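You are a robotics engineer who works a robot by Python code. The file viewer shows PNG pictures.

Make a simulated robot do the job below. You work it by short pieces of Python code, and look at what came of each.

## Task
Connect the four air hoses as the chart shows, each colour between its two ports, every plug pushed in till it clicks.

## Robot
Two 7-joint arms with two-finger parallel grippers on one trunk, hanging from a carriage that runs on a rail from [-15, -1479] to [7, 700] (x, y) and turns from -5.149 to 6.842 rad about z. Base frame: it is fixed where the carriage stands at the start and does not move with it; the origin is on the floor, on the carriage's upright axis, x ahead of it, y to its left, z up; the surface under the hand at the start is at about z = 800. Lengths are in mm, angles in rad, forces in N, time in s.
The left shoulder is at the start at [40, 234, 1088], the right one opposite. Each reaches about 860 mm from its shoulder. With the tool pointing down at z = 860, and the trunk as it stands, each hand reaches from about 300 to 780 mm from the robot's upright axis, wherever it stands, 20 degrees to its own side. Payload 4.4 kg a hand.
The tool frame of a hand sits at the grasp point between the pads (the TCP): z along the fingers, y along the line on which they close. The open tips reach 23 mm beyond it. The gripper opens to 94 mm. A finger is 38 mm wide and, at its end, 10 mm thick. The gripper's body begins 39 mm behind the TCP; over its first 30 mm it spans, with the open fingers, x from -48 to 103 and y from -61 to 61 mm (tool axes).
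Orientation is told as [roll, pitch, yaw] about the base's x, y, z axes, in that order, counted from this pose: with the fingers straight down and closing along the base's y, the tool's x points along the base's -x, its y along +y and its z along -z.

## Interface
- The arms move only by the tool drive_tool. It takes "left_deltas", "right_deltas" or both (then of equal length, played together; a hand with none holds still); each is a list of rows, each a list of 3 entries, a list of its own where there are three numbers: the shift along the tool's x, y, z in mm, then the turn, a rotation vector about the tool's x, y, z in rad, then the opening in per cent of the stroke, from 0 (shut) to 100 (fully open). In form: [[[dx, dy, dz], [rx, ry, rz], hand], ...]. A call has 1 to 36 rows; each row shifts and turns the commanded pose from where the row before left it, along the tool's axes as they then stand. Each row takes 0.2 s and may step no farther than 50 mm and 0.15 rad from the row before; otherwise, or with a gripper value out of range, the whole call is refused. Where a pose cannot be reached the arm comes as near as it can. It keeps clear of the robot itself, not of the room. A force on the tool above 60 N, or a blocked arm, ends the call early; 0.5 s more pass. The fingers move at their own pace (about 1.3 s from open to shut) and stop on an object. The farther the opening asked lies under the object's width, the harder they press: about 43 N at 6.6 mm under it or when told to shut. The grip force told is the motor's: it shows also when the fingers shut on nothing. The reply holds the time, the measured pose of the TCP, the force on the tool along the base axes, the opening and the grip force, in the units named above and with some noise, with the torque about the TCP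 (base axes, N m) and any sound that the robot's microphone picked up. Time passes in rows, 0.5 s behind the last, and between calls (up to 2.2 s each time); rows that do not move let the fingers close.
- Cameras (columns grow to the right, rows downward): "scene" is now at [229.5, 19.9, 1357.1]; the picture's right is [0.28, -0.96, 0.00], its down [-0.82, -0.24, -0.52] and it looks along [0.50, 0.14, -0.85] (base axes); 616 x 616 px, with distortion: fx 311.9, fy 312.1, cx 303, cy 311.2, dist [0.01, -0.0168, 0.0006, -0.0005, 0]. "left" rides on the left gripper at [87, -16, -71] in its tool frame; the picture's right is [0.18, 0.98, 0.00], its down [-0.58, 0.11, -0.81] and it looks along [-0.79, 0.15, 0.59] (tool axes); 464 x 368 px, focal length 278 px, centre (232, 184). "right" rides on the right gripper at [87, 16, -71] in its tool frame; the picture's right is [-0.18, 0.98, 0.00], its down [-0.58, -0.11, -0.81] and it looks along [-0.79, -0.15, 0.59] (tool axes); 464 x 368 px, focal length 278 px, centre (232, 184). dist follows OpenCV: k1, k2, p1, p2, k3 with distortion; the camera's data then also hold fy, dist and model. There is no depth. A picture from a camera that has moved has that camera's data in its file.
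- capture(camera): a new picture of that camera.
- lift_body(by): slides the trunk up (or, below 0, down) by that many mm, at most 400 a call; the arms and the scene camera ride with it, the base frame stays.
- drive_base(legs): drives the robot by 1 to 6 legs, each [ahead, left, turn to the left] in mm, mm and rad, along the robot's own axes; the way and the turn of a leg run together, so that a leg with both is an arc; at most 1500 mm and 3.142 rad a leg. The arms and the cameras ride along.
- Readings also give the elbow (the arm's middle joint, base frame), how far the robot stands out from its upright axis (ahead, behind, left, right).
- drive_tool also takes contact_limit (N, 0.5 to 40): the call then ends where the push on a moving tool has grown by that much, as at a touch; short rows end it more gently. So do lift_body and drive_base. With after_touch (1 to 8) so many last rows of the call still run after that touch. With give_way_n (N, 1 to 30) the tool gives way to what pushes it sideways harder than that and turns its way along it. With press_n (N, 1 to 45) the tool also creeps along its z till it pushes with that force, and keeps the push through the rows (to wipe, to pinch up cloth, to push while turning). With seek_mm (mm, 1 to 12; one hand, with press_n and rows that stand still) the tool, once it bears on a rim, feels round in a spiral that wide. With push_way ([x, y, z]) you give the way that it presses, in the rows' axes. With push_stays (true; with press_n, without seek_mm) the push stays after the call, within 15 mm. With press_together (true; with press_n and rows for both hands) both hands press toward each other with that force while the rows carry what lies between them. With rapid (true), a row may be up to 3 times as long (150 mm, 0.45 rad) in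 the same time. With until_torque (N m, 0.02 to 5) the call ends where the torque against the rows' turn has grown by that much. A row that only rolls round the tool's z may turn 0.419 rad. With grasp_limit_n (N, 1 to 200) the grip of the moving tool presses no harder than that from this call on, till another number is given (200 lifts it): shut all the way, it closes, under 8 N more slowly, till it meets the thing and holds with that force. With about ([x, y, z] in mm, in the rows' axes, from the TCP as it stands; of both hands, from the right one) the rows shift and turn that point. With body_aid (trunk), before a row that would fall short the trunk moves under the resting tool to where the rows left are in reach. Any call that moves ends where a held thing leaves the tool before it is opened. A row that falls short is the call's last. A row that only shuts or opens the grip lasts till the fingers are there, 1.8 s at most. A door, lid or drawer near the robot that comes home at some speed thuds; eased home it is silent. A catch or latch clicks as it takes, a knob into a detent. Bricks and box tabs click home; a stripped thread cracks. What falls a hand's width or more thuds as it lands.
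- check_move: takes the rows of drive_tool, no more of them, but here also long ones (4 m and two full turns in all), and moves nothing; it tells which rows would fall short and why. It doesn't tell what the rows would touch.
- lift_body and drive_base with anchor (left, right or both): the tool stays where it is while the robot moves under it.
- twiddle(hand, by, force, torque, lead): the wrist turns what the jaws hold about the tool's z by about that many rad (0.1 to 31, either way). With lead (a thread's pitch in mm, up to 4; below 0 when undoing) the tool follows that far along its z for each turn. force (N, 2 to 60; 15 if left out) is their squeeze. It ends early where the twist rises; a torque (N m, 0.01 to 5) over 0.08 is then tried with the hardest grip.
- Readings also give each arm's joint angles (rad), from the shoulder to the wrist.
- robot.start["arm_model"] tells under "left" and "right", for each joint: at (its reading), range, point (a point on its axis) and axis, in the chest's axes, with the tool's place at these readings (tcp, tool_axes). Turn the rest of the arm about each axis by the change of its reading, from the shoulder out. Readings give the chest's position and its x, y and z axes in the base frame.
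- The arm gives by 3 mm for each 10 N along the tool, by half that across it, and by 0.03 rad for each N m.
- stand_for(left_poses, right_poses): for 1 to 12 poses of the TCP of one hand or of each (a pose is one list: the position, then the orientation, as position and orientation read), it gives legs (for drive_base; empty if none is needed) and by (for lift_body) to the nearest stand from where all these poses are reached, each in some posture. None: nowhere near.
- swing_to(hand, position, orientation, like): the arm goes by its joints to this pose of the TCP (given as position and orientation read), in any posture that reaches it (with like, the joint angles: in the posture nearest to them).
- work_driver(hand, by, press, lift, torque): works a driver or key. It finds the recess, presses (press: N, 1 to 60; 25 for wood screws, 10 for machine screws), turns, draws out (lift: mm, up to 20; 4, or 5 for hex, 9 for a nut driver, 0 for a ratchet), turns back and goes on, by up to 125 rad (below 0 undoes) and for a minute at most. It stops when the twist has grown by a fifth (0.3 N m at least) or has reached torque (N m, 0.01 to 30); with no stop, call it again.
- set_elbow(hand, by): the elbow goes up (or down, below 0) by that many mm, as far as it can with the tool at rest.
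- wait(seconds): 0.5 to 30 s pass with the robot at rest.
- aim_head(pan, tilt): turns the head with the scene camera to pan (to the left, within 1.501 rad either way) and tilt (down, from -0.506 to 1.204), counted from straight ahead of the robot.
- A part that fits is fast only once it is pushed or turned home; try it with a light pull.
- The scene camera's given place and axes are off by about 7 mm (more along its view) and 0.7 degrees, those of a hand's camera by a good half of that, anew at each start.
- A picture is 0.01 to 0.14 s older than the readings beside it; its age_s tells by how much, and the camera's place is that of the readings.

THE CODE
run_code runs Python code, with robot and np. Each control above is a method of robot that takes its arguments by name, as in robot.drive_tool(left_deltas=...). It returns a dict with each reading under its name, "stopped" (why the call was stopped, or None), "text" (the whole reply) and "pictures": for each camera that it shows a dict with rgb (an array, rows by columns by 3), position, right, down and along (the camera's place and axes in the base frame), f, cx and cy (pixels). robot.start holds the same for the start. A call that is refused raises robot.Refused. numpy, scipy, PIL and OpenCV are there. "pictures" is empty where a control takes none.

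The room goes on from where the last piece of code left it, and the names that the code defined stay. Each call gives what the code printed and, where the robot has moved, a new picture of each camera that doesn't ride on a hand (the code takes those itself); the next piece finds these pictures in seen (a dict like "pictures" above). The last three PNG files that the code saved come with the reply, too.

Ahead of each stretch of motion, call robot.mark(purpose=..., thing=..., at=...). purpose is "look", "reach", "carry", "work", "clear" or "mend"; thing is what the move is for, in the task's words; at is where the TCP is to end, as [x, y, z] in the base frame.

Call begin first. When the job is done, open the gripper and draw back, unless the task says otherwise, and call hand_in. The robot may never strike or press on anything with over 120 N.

Request:
begin()

```text
The code runs in /workdir/runs/start0.
time: 0.0
left_position: [416.0, 240.5, 1131.9]
left_orientation: [0.0, 0.0, -0.001]
left_wrist_force: [-0.8, 0.0, -0.3]
left_torque: [0.04, 0.0, 0.02]
left_width: 93.9
left_gripper_force: 0.0
left_joint angles: [1.744, 0.881, -1.15, 2.014, -1.206, 2.011, -1.902]
left_elbow: [295.9, 504.2, 1143.5]
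right_position: [625.5, -136.7, 1203.8]
right_orientation: [0.001, 0.0, 0.0]
right_wrist_force: [0.3, -0.1, -0.1]
right_torque: [-0.04, 0.01, 0.0]
right_width: 94.0
right_gripper_force: 0.0
right_joint angles: [1.932, 0.269, -1.374, 0.922, -1.454, 2.011, -2.428]
right_elbow: [384.0, -305.6, 1222.9]
trunk travel left (down, up): [-225.0, 545.0]
robot x, y, heading: [-0.9, 0.2, 0.0]
stands out: [680.0, 94.0, 583.0, 382.0]
chest position: [-0.7, 1.0, 1087.7]
chest axes: [[1.0, 0.0, 0.0], [0.0, 1.0, 0.0], [0.0, 0.0, 1.0]]
head pan, tilt: [0.279, 1.025]
at 0 s; pictures: scene
```

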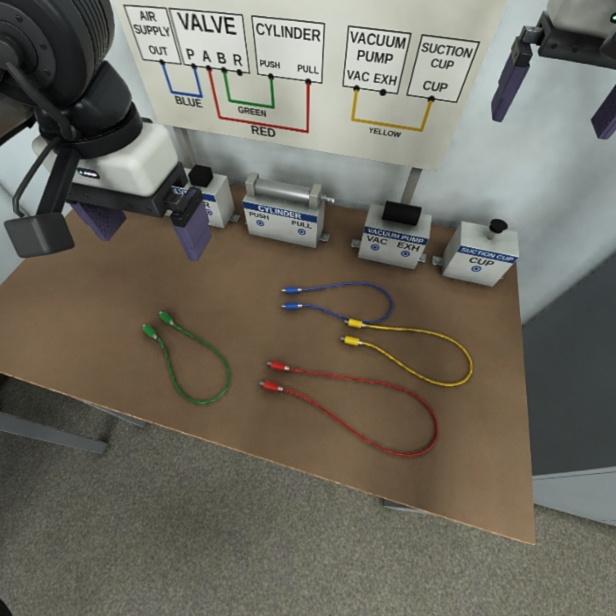

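```python
import numpy as np, json
from PIL import Image
print(robot.start.keys())
print(json.dumps(robot.start['arm_model'], default=lambda o: o.tolist() if hasattr(o,'tolist') else str(o)))
p=robot.start['pictures']['scene']
print({k:v for k,v in p.items() if k!='rgb'})
Image.fromarray(p['rgb']).resize((1848,1848),Image.LANCZOS).save('s0.png')
l=robot.capture(camera='left'); r=robot.capture(camera='right')
print(l.keys())
for n,x in(('left',l),('right',r)):
    q=x['pictures'][n]
    print({k:v for k,v in q.items() if k!='rgb'})
    Image.fromarray(q['rgb']).resize((928,736),Image.LANCZOS).save(n+'0.png')
```

```text
dict_keys(['stopped', 'text', 'time', 'left_position', 'left_orientation', 'left_wrist_force', 'left_torque', 'left_width', 'left_gripper_force', 'left_joint angles', 'left_elbow', 'right_position', 'right_orientation', 'right_wrist_force', 'right_torque', 'right_width', 'right_gripper_force', 'right_joint angles', 'right_elbow', 'trunk travel left (down, up)', 'robot x, y, heading', 'stands out', 'chest position', 'chest axes', 'head pan, tilt', 'pictures', 'arm_model'])
{"left": {"at": [1.74289, 0.88122, -1.1507, 2.01394, -1.20655, 2.00992, -1.90276], "range": [[-1.15192, 2.96706], [-0.40143, 2.56563], [-2.56563, 2.56563], [0.03491, 2.51327], [-2.86234, 2.86234], [-2.00713, 2.00713], [-3.00197, 3.00197]], "point": [[40.0, 161.4, 0.0], [40.0, 234.4, 0.0], [110.4, 321.0, 12.3], [294.3, 505.1, 57.1], [351.1, 430.0, 111.5], [416.4, 240.6, 205.6], [416.4, 240.6, 150.6]], "axis": [[0.0, -1.0, 0.0], [-0.1712, 0.0, 0.9852], [-0.6268, -0.7715, -0.1089], [0.4663, -0.2594, -0.8458], [-0.2952, 0.8556, -0.4252], [0.9453, 0.3261, -0.0002], [0.0002, 0.0001, 1.0]], "slides": [false, false, false, false, false, false, false], "tcp": [416.4, 240.6, 43.6], "tool_axes": [[-1.0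, -0.0003, 0.0002], [-0.0003, 1.0, -0.0001], [-0.0002, -0.0001, -1.0]]}, "right": {"at": [1.93225, 0.26948, -1.3741, 0.92206, -1.45403, 2.00992, -2.42828], "range": [[-1.15192, 2.96706], [-0.40143, 2.56563], [-2.56563, 2.56563], [0.03491, 2.51327], [-2.86234, 2.86234], [-2.00713, 2.00713], [-3.00197, 3.00197]], "point": [[40.0, -161.4, 0.0], [40.0, -234.3, 0.0], [141.3, -264.3, 38.3], [383.1, -304.5, 136.3], [473.6, -267.3, 183.9], [625.0, -136.2, 278.0], [625.0, -136.2, 223.0]], "axis": [[0.0, -1.0, 0.0], [0.3537, 0.0, -0.9354], [0.9016, -0.2663, 0.3409], [-0.3955, -0.1883, 0.8989], [0.6843, 0.5924, 0.4252], [-0.6545, 0.7561, 0.0], [0.0, 0.0, -1.0]], "slides": [false, false, false, false, false, false, false], "tcp": [625.0, -136.2, 116.0], "tool_axes": [[-1.0, -0.0002, 0.0], [-0.0002, 1.0, 0.0], [0.0, 0.0, -1.0]]}}
{'position': array([ 229.5,   19.9, 1357.1]), 'right': array([ 0.2759, -0.9612,  0.    ]), 'down': array([-0.8212, -0.2357, -0.5197]), 'along': array([ 0.4996,  0.1434, -0.8543]), 'f': 311.9, 'cx': 303.0, 'cy': 311.2, 'fy': 312.1, 'dist': array([ 0.01  , -0.0168,  0.0006, -0.0005,  0.    ]), 'model': 'radial', 'age_s': 0.049}
dict_keys(['stopped', 'text', 'taken', 'pictures'])
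{'position': array([ 327.8,  225. , 1202.7]), 'right': array([-1.833e-01,  9.831e-01,  9.000e-04]), 'down': array([0.5817, 0.1077, 0.8063]), 'along': array([ 0.7925,  0.1483, -0.5916]), 'f': 278.3, 'cx': 232.0, 'cy': 184.0, 'age_s': 0.048}
{'position': array([ 537.6, -119.2, 1274.4]), 'right': array([ 0.1835,  0.983 , -0.0014]), 'down': array([ 0.5815, -0.1074,  0.8064]), 'along': array([ 0.7925, -0.1488, -0.5913]), 'f': 278.3, 'cx': 232.0, 'cy': 184.0, 'age_s': 0.042}
at 0 s; pictures: s0.png, left0.png, right0.png
```

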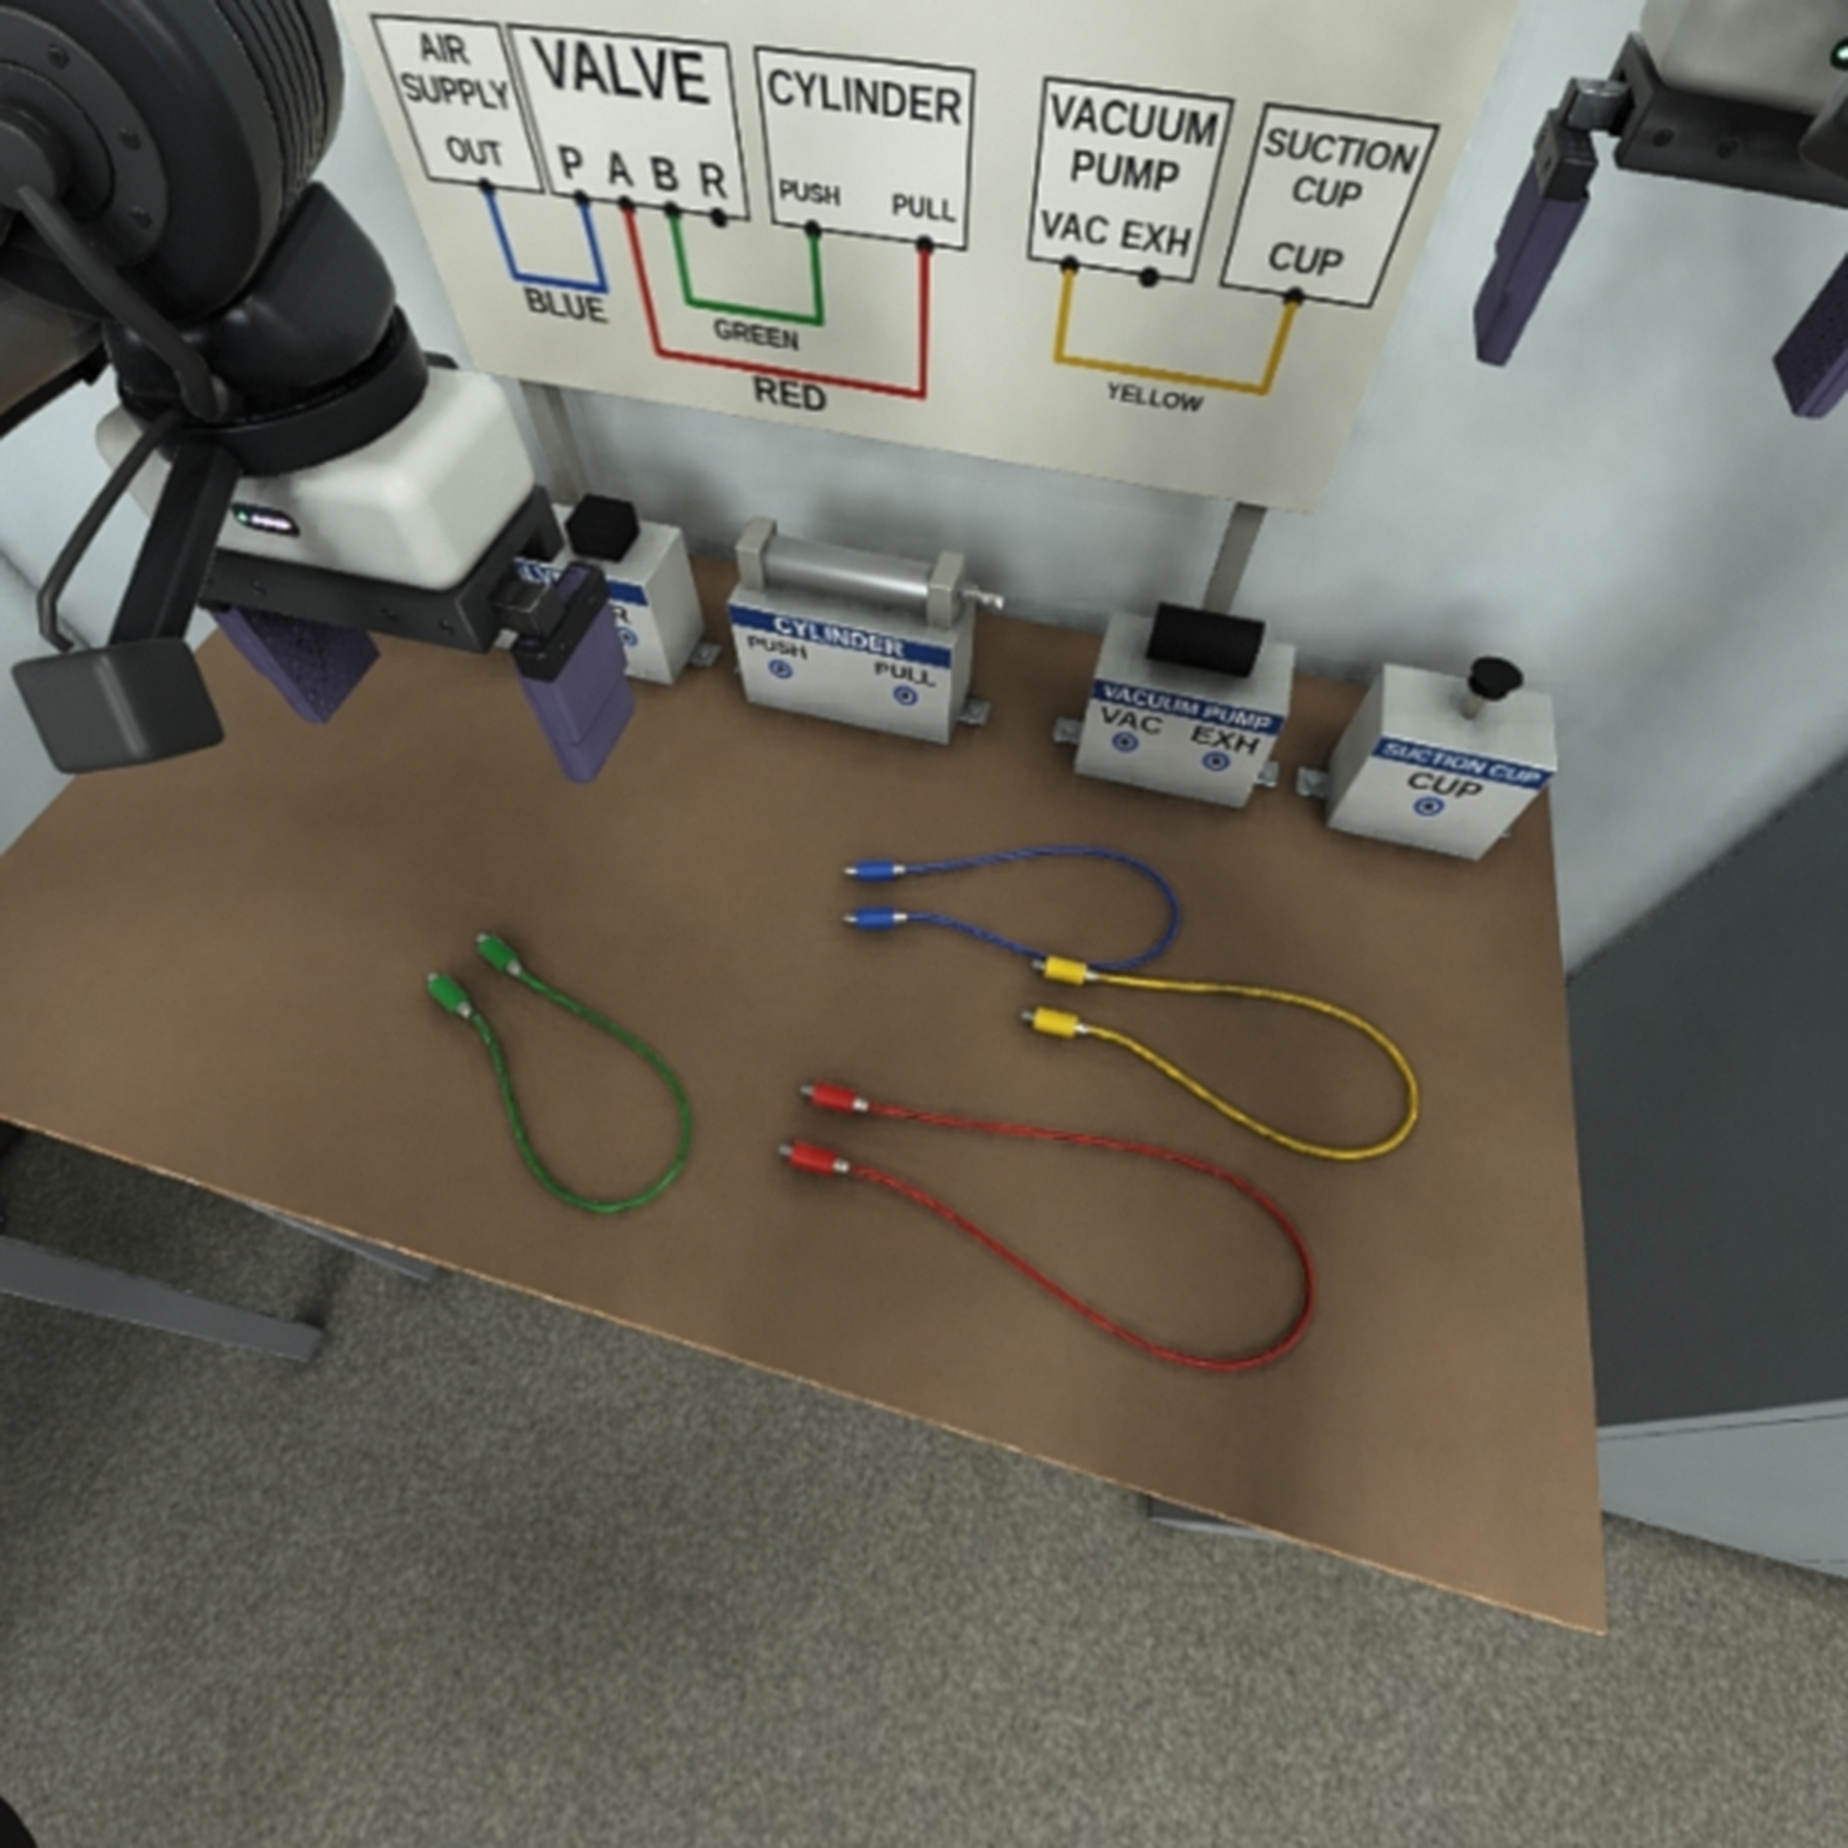

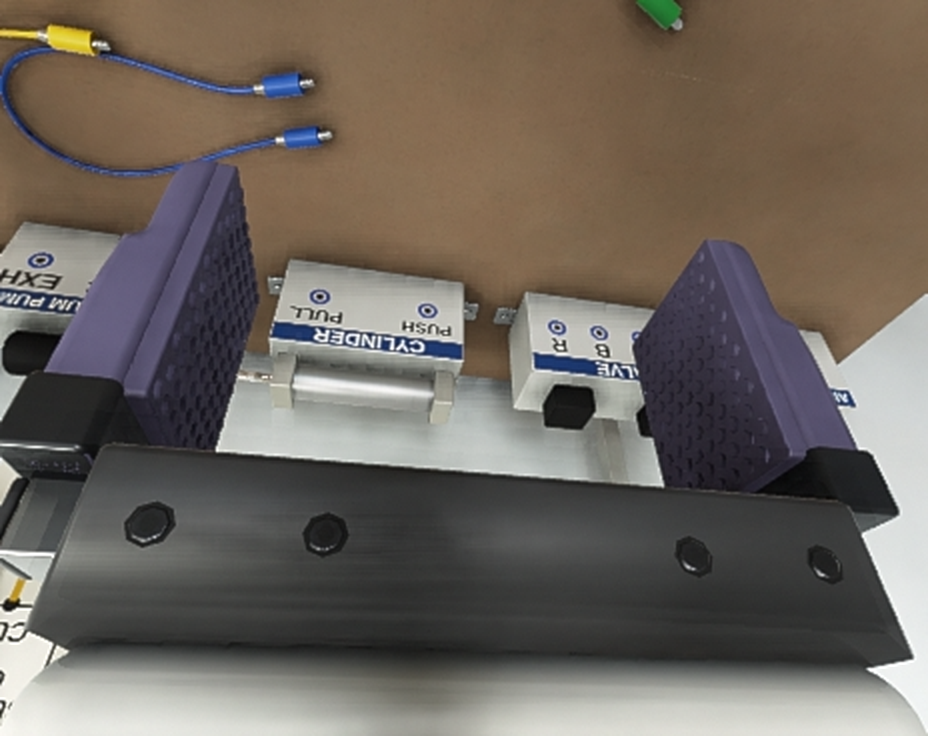

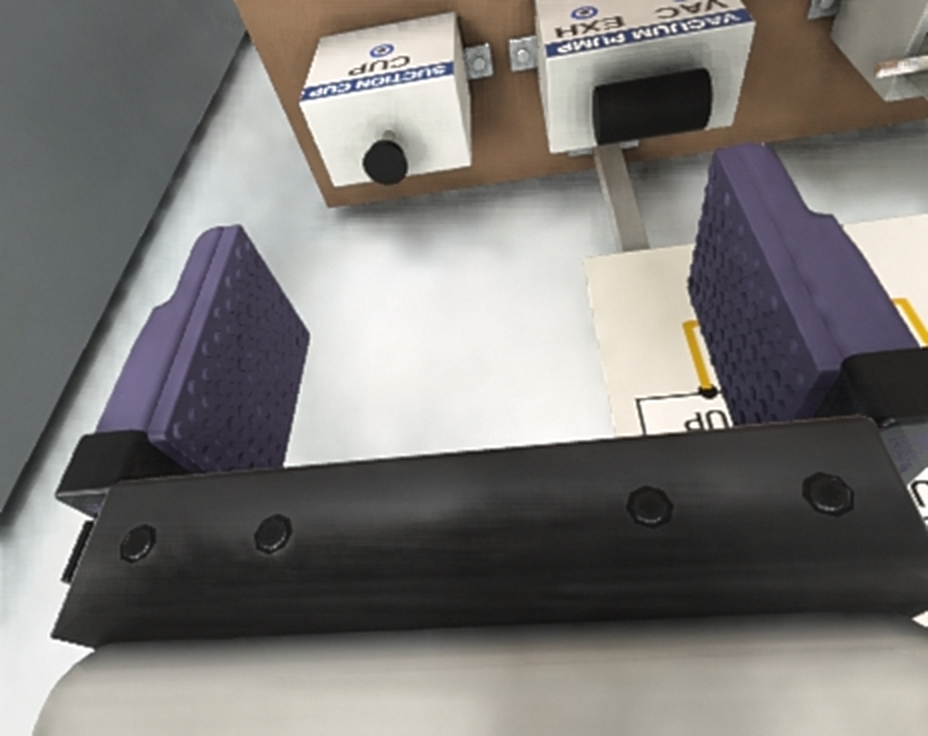

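```python
import cv2
from scipy.spatial.transform import Rotation as Rot
def ray(p,u,v):
    if 'dist' in p and p['dist'] is not None:
        K=np.array([[p['f'],0,p['cx']],[0,p.get('fy',p['f']),p['cy']],[0,0,1]])
        x,y=cv2.undistortPoints(np.array([[[u,v]]],float),K,np.array(p['dist'],float))[0,0]
    else:
        x,y=(u-p['cx'])/p['f'],(v-p['cy'])/p['f']
    d=x*np.array(p['right'])+y*np.array(p['down'])+np.array(p['along'])
    return np.array(p['position'],float),d/np.linalg.norm(d)
def onz(p,u,v,z):
    o,d=ray(p,u,v); return o+d*(z-o[2])/d[2]
def proj(p,X):
    X=np.array(X,float)-p['position']
    x,y,z=X@p['right'],X@p['down'],X@p['along']
    x/=z;y/=z
    if 'dist' in p and p['dist'] is not None:
        k1,k2,p1,p2,k3=p['dist'];r2=x*x+y*y;s=1+k1*r2+k2*r2*r2+k3*r2**3
        x,y=x*s+2*p1*x*y+p2*(r2+2*x*x),y*s+p1*(r2+2*y*y)+2*p2*x*y
    return np.array([p['f']*x+p['cx'],p.get('fy',p['f'])*y+p['cy']])
def tri(obs):
    A=np.zeros((3,3));b=np.zeros(3);rs=[]
    for p,u,v in obs:
        o,d=ray(p,u,v);M=np.eye(3)-np.outer(d,d);A+=M;b+=M@o;rs.append((o,M))
    X=np.linalg.solve(A,b)
    return X,[round(float(np.linalg.norm(M@(X-o))),1) for o,M in rs]
def crop(p,u0,v0,u1,v1,s,name,grid=10):
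    im=Image.fromarray(p['rgb'] if isinstance(p,dict) else p).crop((u0,v0,u1,v1)).resize(((u1-u0)*s,(v1-v0)*s),Image.BICUBIC)
    from PIL import ImageDraw
    d=ImageDraw.Draw(im)
    if grid:
        for u in range((u0//grid+1)*grid,u1,grid):
            x=(u-u0+.5)*s; d.line([(x,0),(x,8)],fill=(255,255,0)); d.text((x+2,8),str(u),fill=(255,255,0))
        for v in range((v0//grid+1)*grid,v1,grid):
            y=(v-v0+.5)*s; d.line([(0,y),(8,y)],fill=(255,255,0)); d.text((10,y-5),str(v),fill=(255,255,0))
    if name: im.save(name)
    return im
S0=robot.start['pictures']['scene'];L0=l['pictures']['left'];R0=r['pictures']['right']
np.set_printoptions(precision=1,suppress=True)
def s3(u,v): return (S0,(u+.5)/3-.5,(v+.5)/3-.5)
def h2(p,u,v): return (p,(u+.5)/2-.5,(v+.5)/2-.5)
print('PUSH',tri([s3(780,668),h2(L0,427,311)]))
print('PULL',tri([s3(905,695),h2(L0,319,297)]))
print('R',tri([s3(626,637),h2(L0,557,328)]))
print('EXH',tri([s3(1216,761),h2(L0,41,260),h2(R0,585,12)]))
print('CUP',tri([s3(1429,806),h2(R0,381,50)]))
print('blue1 tip',tri([s3(847,871),h2(L0,331,135)]))
print('blue2 tip',tri([s3(846,918),h2(L0,313,83)]))
print('yellow1 tip',tri([s3(1035,965),h2(L0,109,47)]))
print('green1 tip',tri([s3(479,936),h2(L0,680,28)]))
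for n,a,b in [('b1',(847,871),(903,870)),('b2',(846,918),(905,917)),('y1',(1035,965),(1096,975)),('y2',(1022,1016),(1087,1028)),('r1',(802,1090),(866,1105)),('r2',(780,1150),(848,1167)),('g1',(479,936),(519,971)),('g2',(431,976),(468,1014))]:
    A=onz(*s3(*a),808);B=onz(*s3(*b),808);print(n,A,B,np.linalg.norm(A-B),np.degrees(np.arctan2(*(A-B)[1::-1])))
for c in [(0,1115),(1605,1633),(1550,790),(0,855),(215,630)]:
    print(onz(*s3(*c),800))
crop(S0,130,270,400,420,6,'a.png')
crop(S0,160,150,530,300,5,'b.png')
```

```text
PUSH (array([719.7, 262.9, 853.1]), [4.2, 4.2])
PULL (array([717.3, 163.8, 854.4]), [4.1, 4.1])
R (array([722.7, 391.8, 850.3]), [3.3, 3.3])
EXH (array([714.3, -66.3, 853.8]), [6.1, 3.7, 3.2])
CUP (array([ 705.3, -206.2,  869.2]), [3.7, 3.7])
blue1 tip (array([582. , 168.7, 811.6]), [4.3, 4.3])
blue2 tip (array([542.8, 156.8, 814.2]), [4.2, 4.2])
yellow1 tip (array([542.8,  24.7, 814.1]), [3.8, 3.8])
green1 tip (array([459.1, 386.7, 821.9]), [3.0, 3.0])
b1 [589.4 170.2 808. ] [601.3 131.8 808. ] 40.12717818318766 107.27000699726422
b2 [551.3 158.5 808. ] [563.4 119.4 808. ] 40.970686266289796 107.1637887260017
y1 [550.8  24.5 808. ] [554.6 -16.3 808. ] 41.006723868525036 95.24430233822638
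y2 [511.1  24.7 808. ] [514.3 -17.6 808. ] 42.4257895062883 94.30228893677955
r1 [423.1 145.5 808. ] [424.7 104.2 808. ] 41.337500338831 92.20992689608964
r2 [383.2 145.4 808. ] [384.6 102.9 808. ] 42.58673921647132 91.85320479955855
g1 [468.2 395.5 808. ] [451. 356. 808.] 43.141713859202675 66.54561151686565
g2 [431.4 410.5 808. ] [413.  372.3 808. ] 42.381460336520504 64.22157264707651
[271.1 625.2 800. ]
[ 269.1 -318.1  800. ]
[ 816.5 -324.1  800. ]
[436.4 778.7 800. ]
[686.8 779.6 800. ]
at 0 s; pictures: a.png, b.png
```

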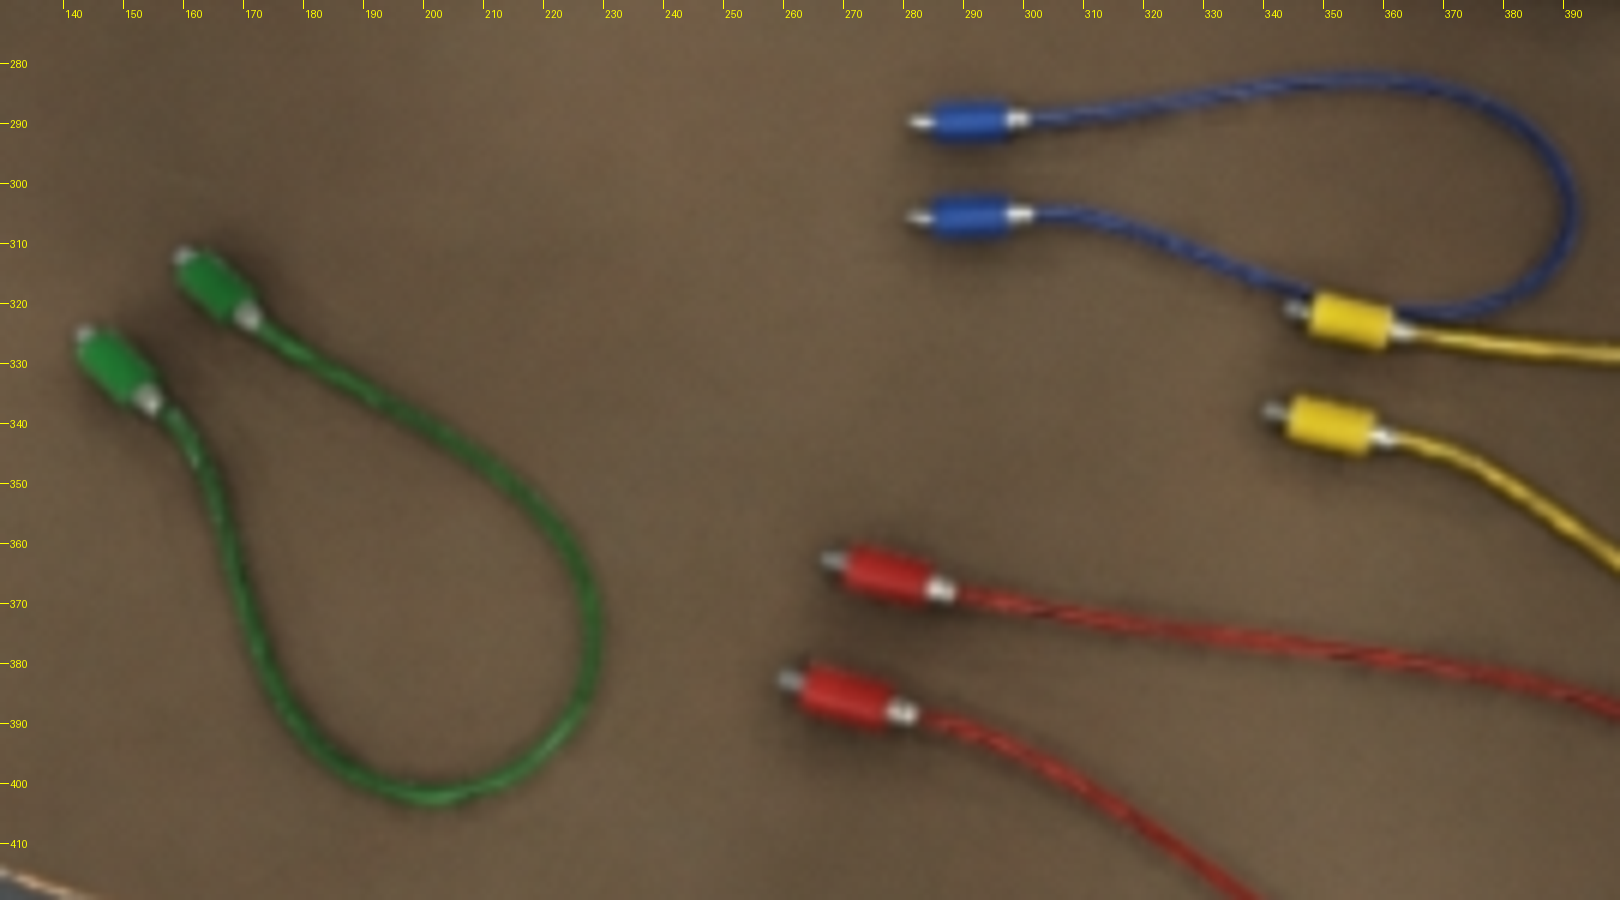

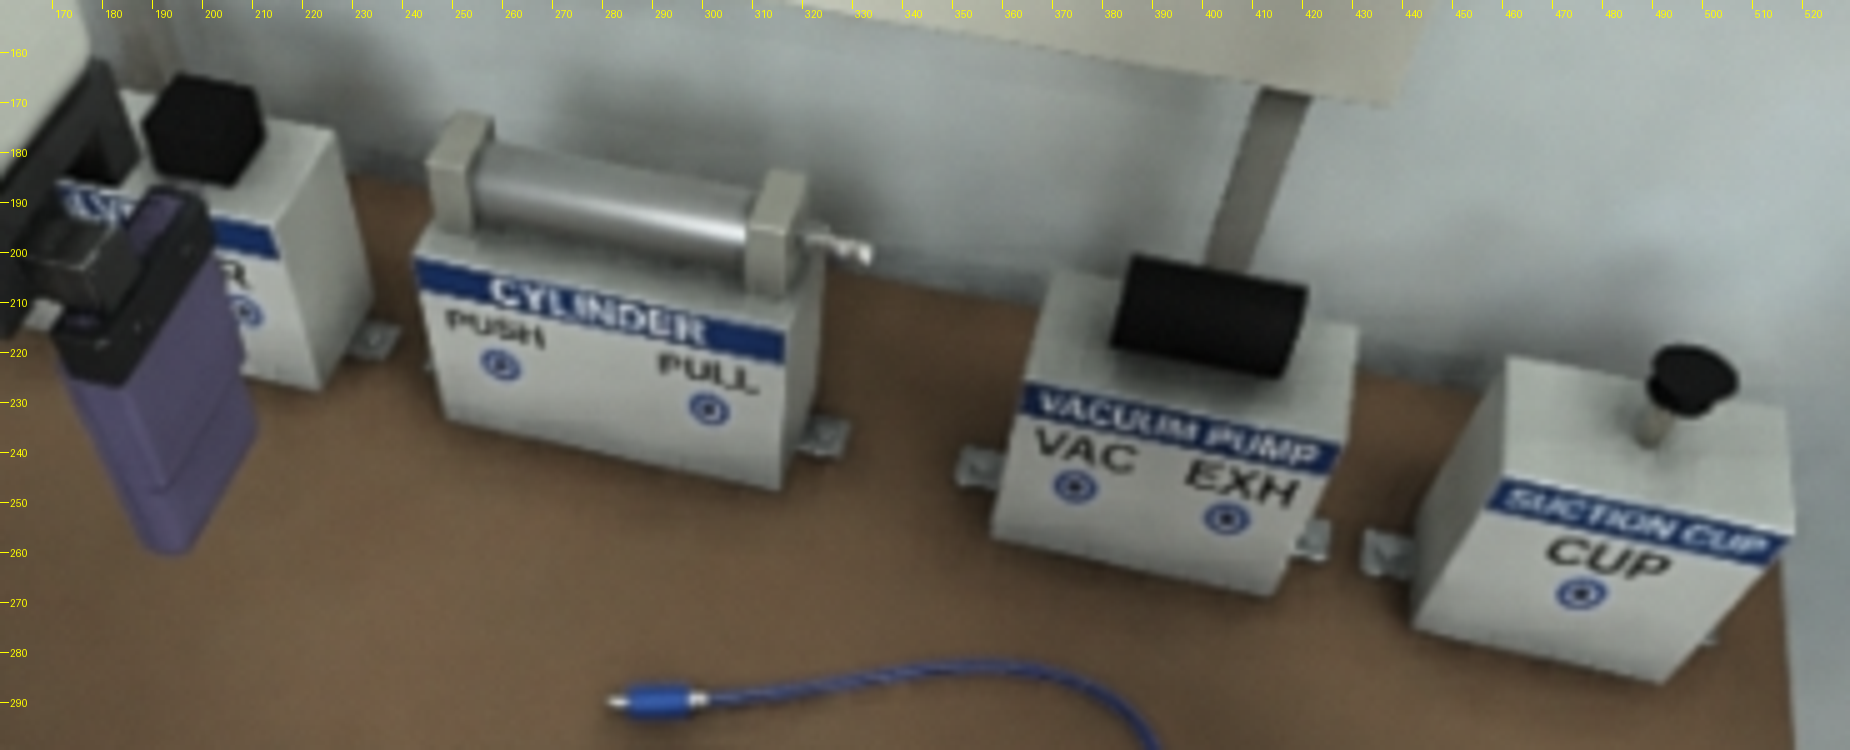

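```python
from PIL import ImageDraw
R0t=np.diag([-1.,1,-1])
def Rm(rpy): return Rot.from_euler('xyz',rpy).as_matrix()@R0t
def rpy_of(R): return Rot.from_matrix(R@R0t).as_euler('xyz')
def overlay(p,u0,v0,u1,v1,s,name,segs=(),pts=()):
    im=crop(p,u0,v0,u1,v1,s,None)
    d=ImageDraw.Draw(im)
    f=lambda X:tuple((proj(p,X)-[u0,v0]+.5)*s)
    for a,b,c in segs: d.line([f(a),f(b)],fill=c,width=1)
    for a,c in pts:
        x,y=f(a); d.line([(x-6,y),(x+6,y)],fill=c); d.line([(x,y-6),(x,y+6)],fill=c)
    im.save(name)
def boxsegs(T,R,lo,hi,c):
    out=[]
    import itertools
    for i in range(3):
        o=[k for k in range(3) if k!=i]
        for a,b in itertools.product((0,1),(0,1)):
            A=np.zeros(3);A[o[0]]=(lo,hi)[a][o[0]];A[o[1]]=(lo,hi)[b][o[1]];B=A.copy();A[i]=lo[i];B[i]=hi[i]
            out.append((T+R@A,T+R@B,c))
    return out
T=np.array(robot.start['left_position']);R=Rm(robot.start['left_orientation'])
segs=boxsegs(T,R,(-48,-61,-69),(48,61,-39),(255,0,0))+boxsegs(T,R,(-19,-57,-25),(19,-47,23),(0,255,0))+boxsegs(T,R,(-19,47,-25),(19,57,23),(0,255,0))
overlay(S0,0,70,240,290,6,'a.png',segs)
overlay(L0,0,0,464,368,3,'b.png',segs[12:])
crop(L0,120,110,440,230,5,'c.png')
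```

```text
at 0 s; pictures: a.png, b.png, c.png
```

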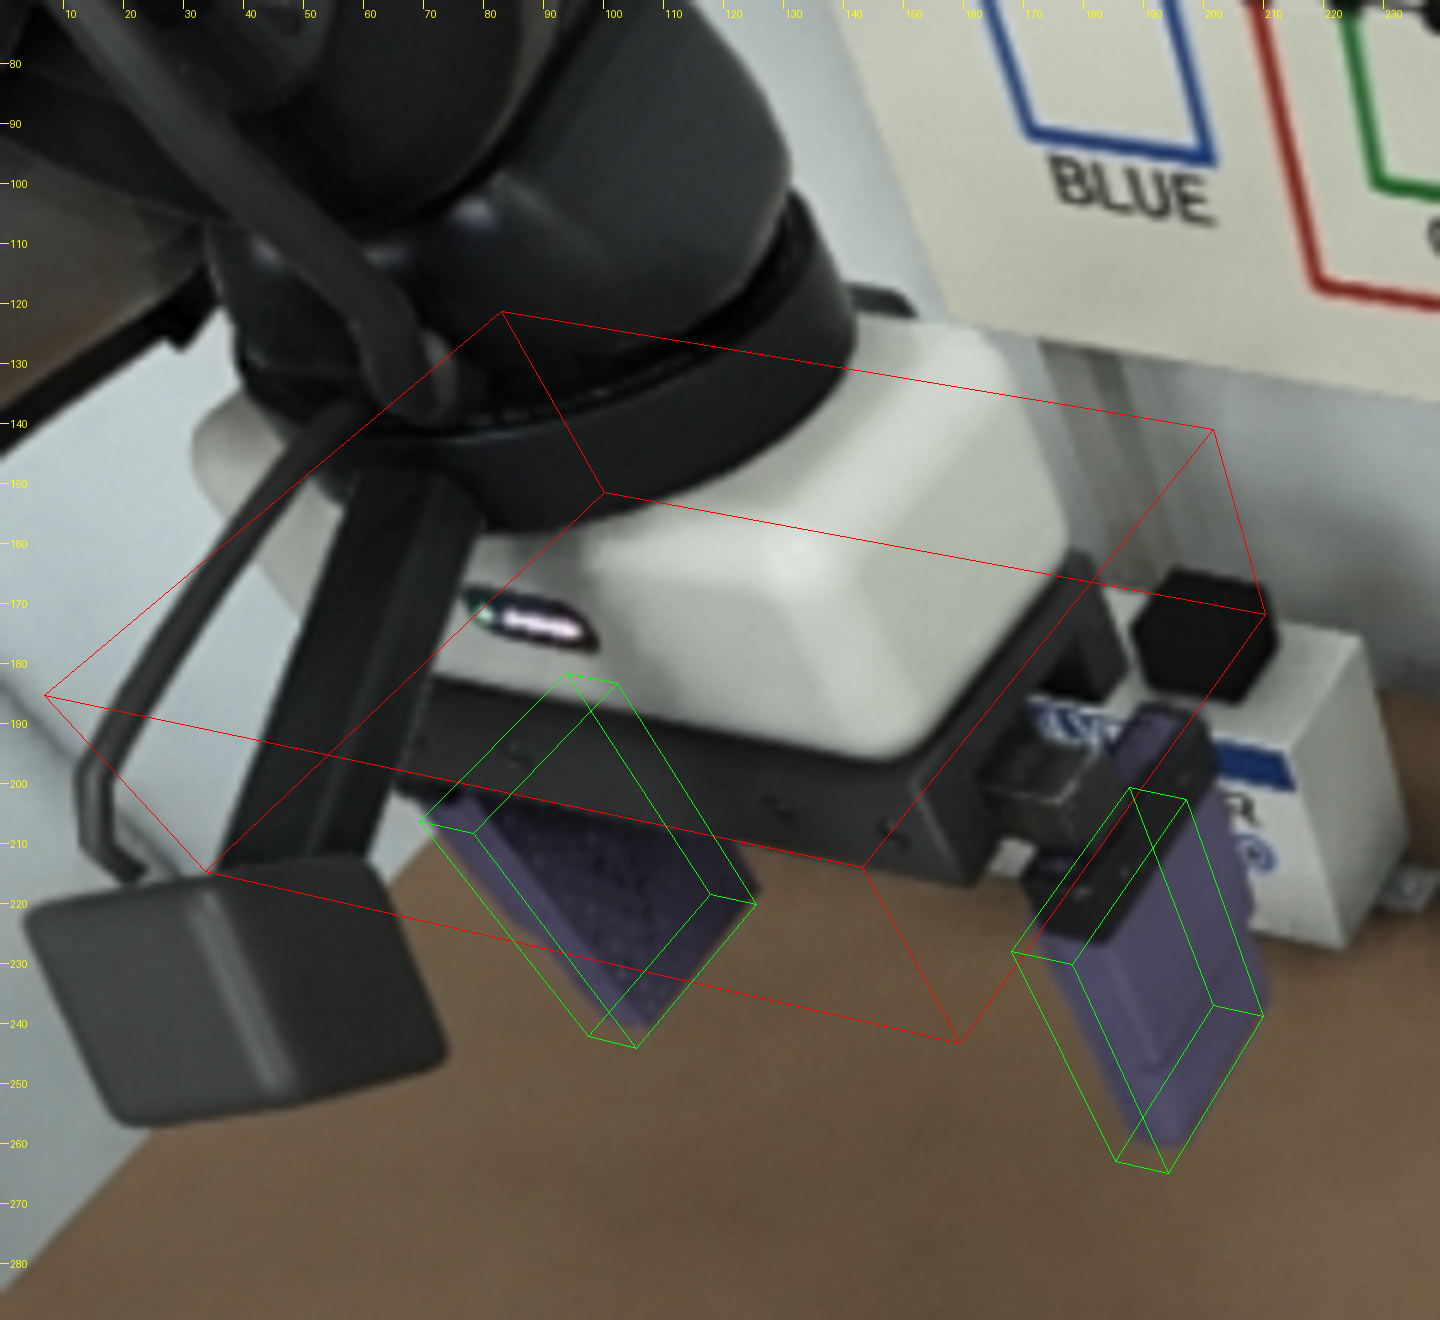

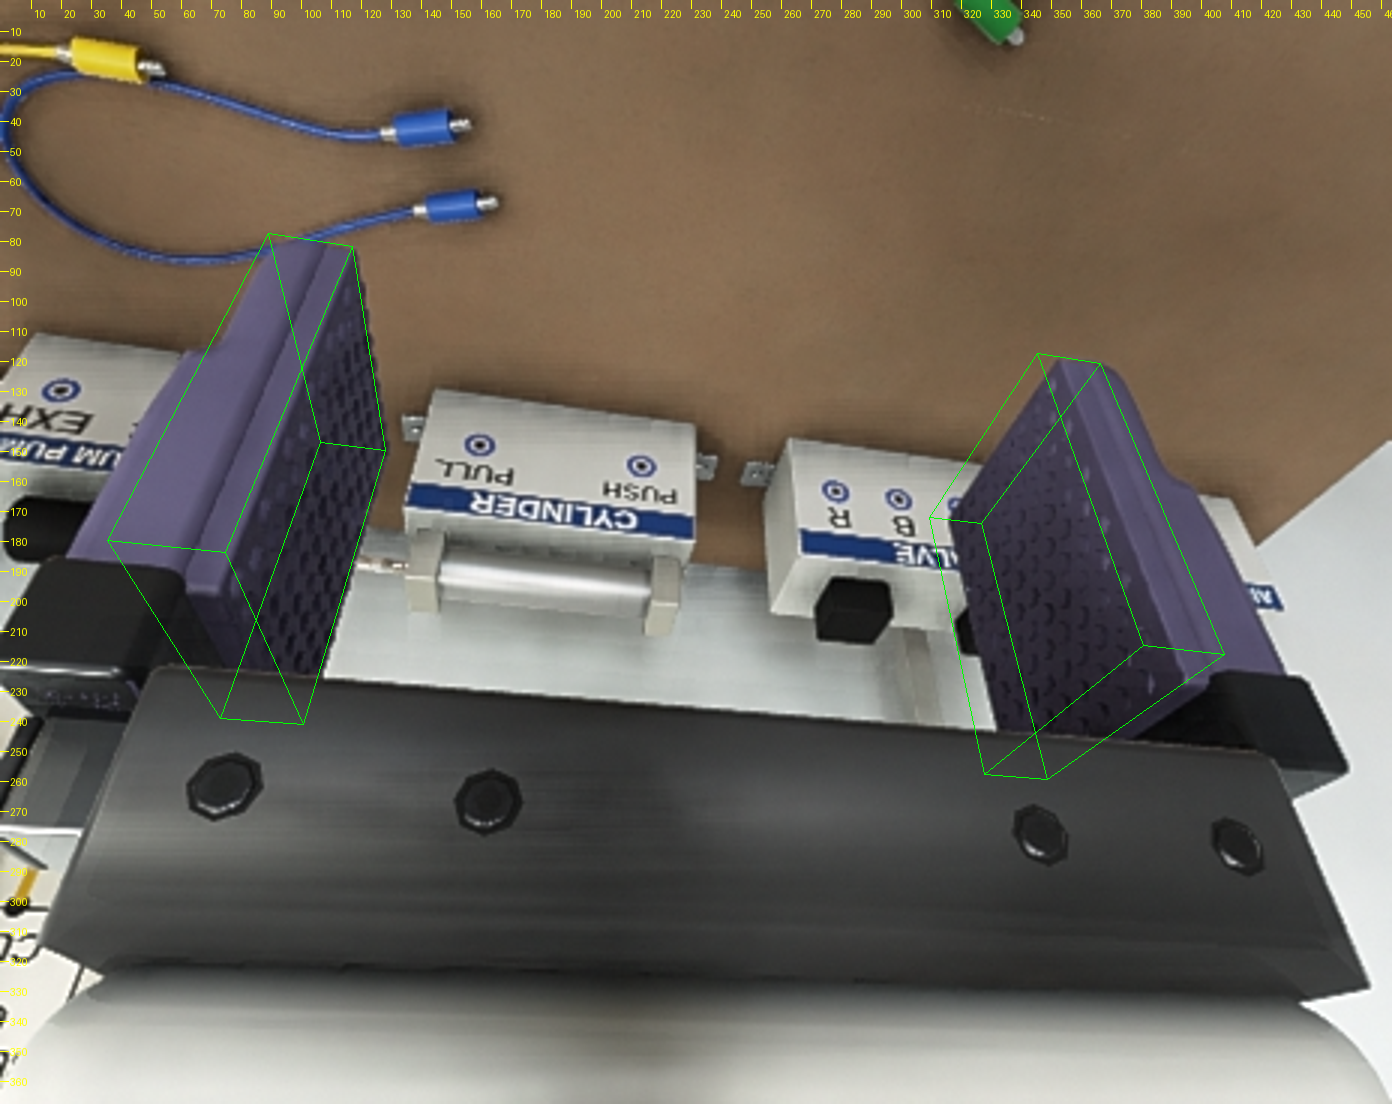

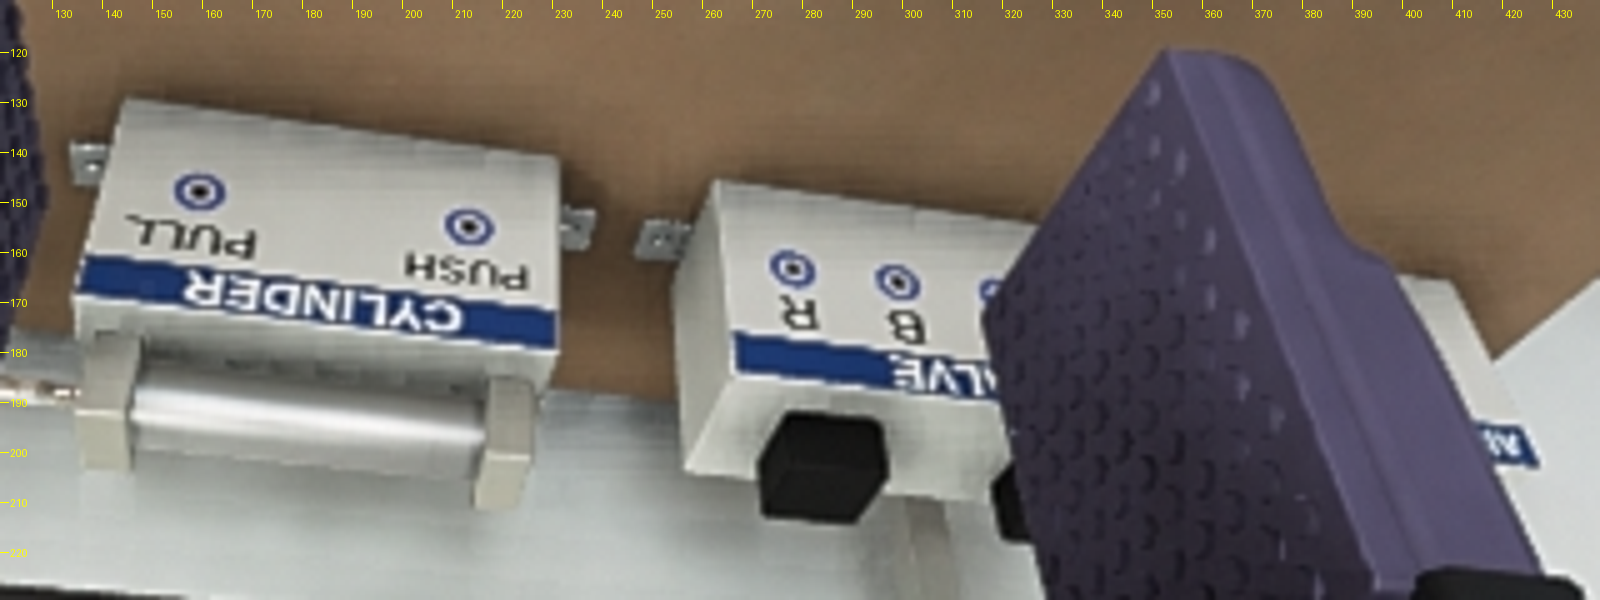

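```python
def onplane(p,u,v,ax,val):
    o,d=ray(p,u,v); return o+d*(val-o[ax])/d[ax]
for n,a,b in [('cyl bot R',(144.5,129.3),(316,247.5)),('cyl bot L',(231.5,141),(249,233)),('cyl top R',(134.5,168),(316.5,213)),('cyl top L',(231,179.5),(242.3,199.5)),
              ('blockR front bottom out',(137,175.5),(316,208.7)),('blockR front top out',(135.5,191.5),(317,195)),('blockR back top',(136,203),(320.5,184.5)),
              ('valve bot R',(262.7,145.5),(223.3,227.5)),('valve top R',(267,184),(214,193.5)),('valve topback R',(256.5,204),(226,176)),
              ('knob front top R',(271,200),(205.5,173.5)),('knob front bot R',(277,192),(206,186.5))]:
    print(n,tri([(L0,*a),(S0,*b)]), onz(L0,*a,800) if 'bot ' in n else '')
# gripper features in tool frame
def tool_ray(p,u,v,T,R):
    o,d=ray(p,u,v); return R.T@(o-T),R.T@d
def tool_on(p,u,v,T,R,ax,val):
    o,d=tool_ray(p,u,v,T,R); return o+d*(val-o[ax])/d[ax]
print('rail corner L0',tool_on(L0,50,222,T,R,2,-39),tool_on(L0,425,251,T,R,2,-39))
print('rail corner S0',tool_on(S0,162,217,T,R,2,-39),tool_on(S0,188,181,T,R,2,-39),tool_on(S0,65,201,T,R,2,-39))
print('rail top S0',tool_on(S0,151,199,T,R,1,-36),tool_on(S0,180,161,T,R,1,-36))
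print('connector',[tool_on(S0,151,121,T,R,0,x) for x in (-48,-55,-62)])
print('white',[tool_on(S0,166,126,T,R,1,y) for y in (-30,-36)])
```

```text
cyl bot R (array([719.7, 129.5, 809.7]), [4.7, 4.7]) [722.7 127.3 800. ]
cyl bot L (array([724.2, 298.4, 805.4]), [4.7, 4.7]) [723.1 298.  800. ]
cyl top R (array([719. , 131.4, 908.4]), [7.2, 7.2]) 
cyl top L (array([726.6, 298.7, 901.2]), [5.1, 5.1]) 
blockR front bottom out (array([729.9, 135.3, 912.5]), [4.9, 4.9]) 
blockR front top out (array([741.2, 136.9, 937.7]), [4.7, 4.7]) 
blockR back top (array([767.9, 136.6, 943.6]), [4.3, 4.3]) 
valve bot R (array([717.9, 361.1, 812.7]), [4.5, 4.5]) [724.1 363.5 800. ]
valve top R (array([732.9, 368.8, 897.1]), [4.9, 4.9]) 
valve topback R (array([789.9, 362.9, 905.1]), [3.4, 3.4]) 
knob front top R (array([730.3, 373.5, 940.6]), [10.6, 10.6]) 
knob front bot R (array([743.7, 391.3, 904. ]), [3.9, 3.9]) [880.2 444.9 800. ]
rail corner L0 [ 22.7 -47.2 -39. ] [ 23.7  53.1 -39. ]
rail corner S0 [ 20.2 -47.6 -39. ] [-29.7 -46.7 -39. ] [ 25.6  46.2 -39. ]
rail top S0 [ 11.2 -36.  -48. ] [-41.9 -36.  -49.6]
connector [array([-48. , -16. , -79.7]), array([-55. ,  -9.9, -75.4]), array([-62. ,  -3.8, -71.1])]
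white [array([-47.5, -30. , -77.7]), array([-40.2, -36. , -82.4])]
at 0 s; pictures: none, as the robot has not moved
```

```python
from scipy.interpolate import BSpline
TH=np.radians(10)
def Rg(yaw,th=None): return Rm([0,-(TH if th is None else th),yaw])
last=dict(robot.start); LOG=[]
def upd(r):
    global last
    if 'left_position' in r: last=r; LOG.append({k:v for k,v in r.items() if k!='pictures'})
    return r
def pose(h='left'): return np.array(last[h+'_position'],float),Rm(last[h+'_orientation'])
def show(r):
    print('stopped:',r['stopped'])
    keep=[x for x in r['text'].split('\n') if not x.startswith(('right_','chest','trunk travel','stands out','head pan'))]
    print('\n'.join(keep))
def curve(ctrl):
    ctrl=np.array(ctrl,float);n=len(ctrl);k=min(3,n-1)
    t=np.r_[np.zeros(k),np.linspace(0,1,n-k+1),np.ones(k)]
    P=BSpline(t,ctrl,k)(np.linspace(0,1,400))
    s=np.r_[0,np.cumsum(np.linalg.norm(np.diff(P,axis=0),axis=1))]
    return P,s
def ease(t,a=.3):
    tt=np.linspace(0,1,501);v=np.minimum(1,np.minimum(tt,1-tt)/a);v=np.sin(v*np.pi/2)**1.3
    c=np.r_[0,np.cumsum((v[1:]+v[:-1])/2)];return np.interp(t,tt,c/c[-1])
def plan(ctrl,R1,g0,g1=None,R0=None,p0=None,rot=(0,1),gr=(0,1),vmax=40,wmax=.13,nmin=2,hold=0):
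    if p0 is None: p0=pose()[0]
    if R0 is None: R0=pose()[1]
    if g1 is None: g1=g0
    P,s=curve([p0]+list(ctrl));L=s[-1]
    e0=rpy_of(R0);e1=rpy_of(R1)
    for N in range(nmin,80):
        f=ease(np.arange(N+1)/N)
        ps=np.array([[np.interp(x*L,s,P[:,i]) for i in range(3)] for x in f])
        fr=np.clip((f-rot[0])/(rot[1]-rot[0]),0,1)
        Rs=[Rm(e0+(e1-e0)*x) for x in fr]
        rows=[]
        for i in range(N):
            g=g0+(g1-g0)*np.clip((f[i+1]-gr[0])/(gr[1]-gr[0]),0,1)
            rows.append([(Rs[i].T@(ps[i+1]-ps[i])).tolist(),Rot.from_matrix(Rs[i].T@Rs[i+1]).as_rotvec().tolist(),float(g)])
        if max(np.linalg.norm(x[0]) for x in rows)<=vmax and max(np.linalg.norm(x[1]) for x in rows)<=wmax: break
    return rows+[[[0,0,0],[0,0,0],float(g1)]]*hold
PICS=[]
def snap(name=None,s=3,cam='left'):
    p=robot.capture(camera=cam)['pictures'][cam]
    p=dict(p);p['T'],p['R']=pose();p['w']=last['left_width'];p['cam']=cam;PICS.append(p)
    if name: crop(p,0,0,p['rgb'].shape[1],p['rgb'].shape[0],s,name,20)
    print('pic',len(PICS)-1)
    return p
for p,c in((S0,'scene'),(L0,'left')):
    q=dict(p);q['T'],q['R']=pose();q['w']=94;q['cam']=c;PICS.append(q)
def grasp_pose(front,yaw,z):
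    a=np.array([np.cos(yaw),np.sin(yaw),0])
    p=np.array([front[0],front[1],z])-25.7*a
    return p,Rg(yaw)
tip=onz(L0,156.5,41,807);rear=onz(L0,127,44,807);print(tip,rear,np.degrees(np.arctan2(*(tip-rear)[1::-1])))
yaw=np.radians(106);a=np.array([np.cos(yaw),np.sin(yaw),0])
front=(tip+np.array([551.3,158.5,807]))/2-9*a
pg,R=grasp_pose(front,yaw,827);hov=pg+[0,0,55]
rows=plan([hov+[-40,30,110],hov],R,100,36,rot=(0,.95))
print(hov,len(rows));print(robot.check_move(left_deltas=rows)['text'])
```

```text
[541.5 156.7 807. ] [553.5 115.2 807. ] 106.18635895939036
[556.  124.2 882. ] 21
every row is in reach
at 0 s; pictures: scene
```

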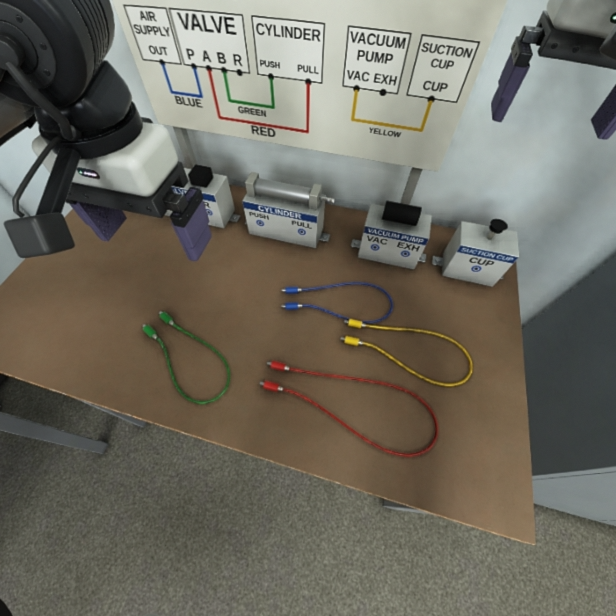

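```python
def snap(name=None,s=3,cam='left',n=4):
    ps=[robot.capture(camera=cam)['pictures'][cam] for _ in range(n)]
    p=dict(ps[-1]);p['rgb']=np.clip(np.mean([x['rgb'].astype(float) for x in ps],0)+.5,0,255).astype(np.uint8)
    for k in('position','right','down','along'): p[k]=np.mean([x[k] for x in ps],0)
    p['T'],p['R']=pose();p['w']=last['left_width'];p['cam']=cam;PICS.append(p)
    if name: crop(p,0,0,p['rgb'].shape[1],p['rgb'].shape[0],s,name,20)
    print('pic',len(PICS)-1,cam)
    return p
L0a=snap();S0a=snap(cam='scene')
robot.mark(purpose='reach',thing='blue hose, first plug',at=pg.tolist())
r=upd(robot.drive_tool(left_deltas=rows));show(r)
print('target',hov,rpy_of(R).round(3).tolist())
L1=snap('a.png');S1=snap('b.png',3,'scene')
```

```text
pic 2 left
pic 3 scene
stopped: None
time: 4.5
left_position: [554.4, 123.5, 881.2]
left_orientation: [0.004, -0.177, 1.847]
left_wrist_force: [0.3, 0.5, -0.3]
left_torque: [0.0, -0.04, -0.04]
left_width: 34.1
left_gripper_force: 0.0
left_joint angles: [1.609, 0.45, -1.756, 1.559, -1.564, 1.578, -0.188]
left_elbow: [390.6, 367.6, 1094.4]
left joints allow a turn about the tool's z of: [2.793, -3.142]
robot x, y, heading: [-0.9, 0.2, 0.0]
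target [556.  124.2 882. ] [0.0, -0.175, 1.85]
pic 4 left
pic 5 scene
at 4 s; pictures: scene, a.png, b.png
```

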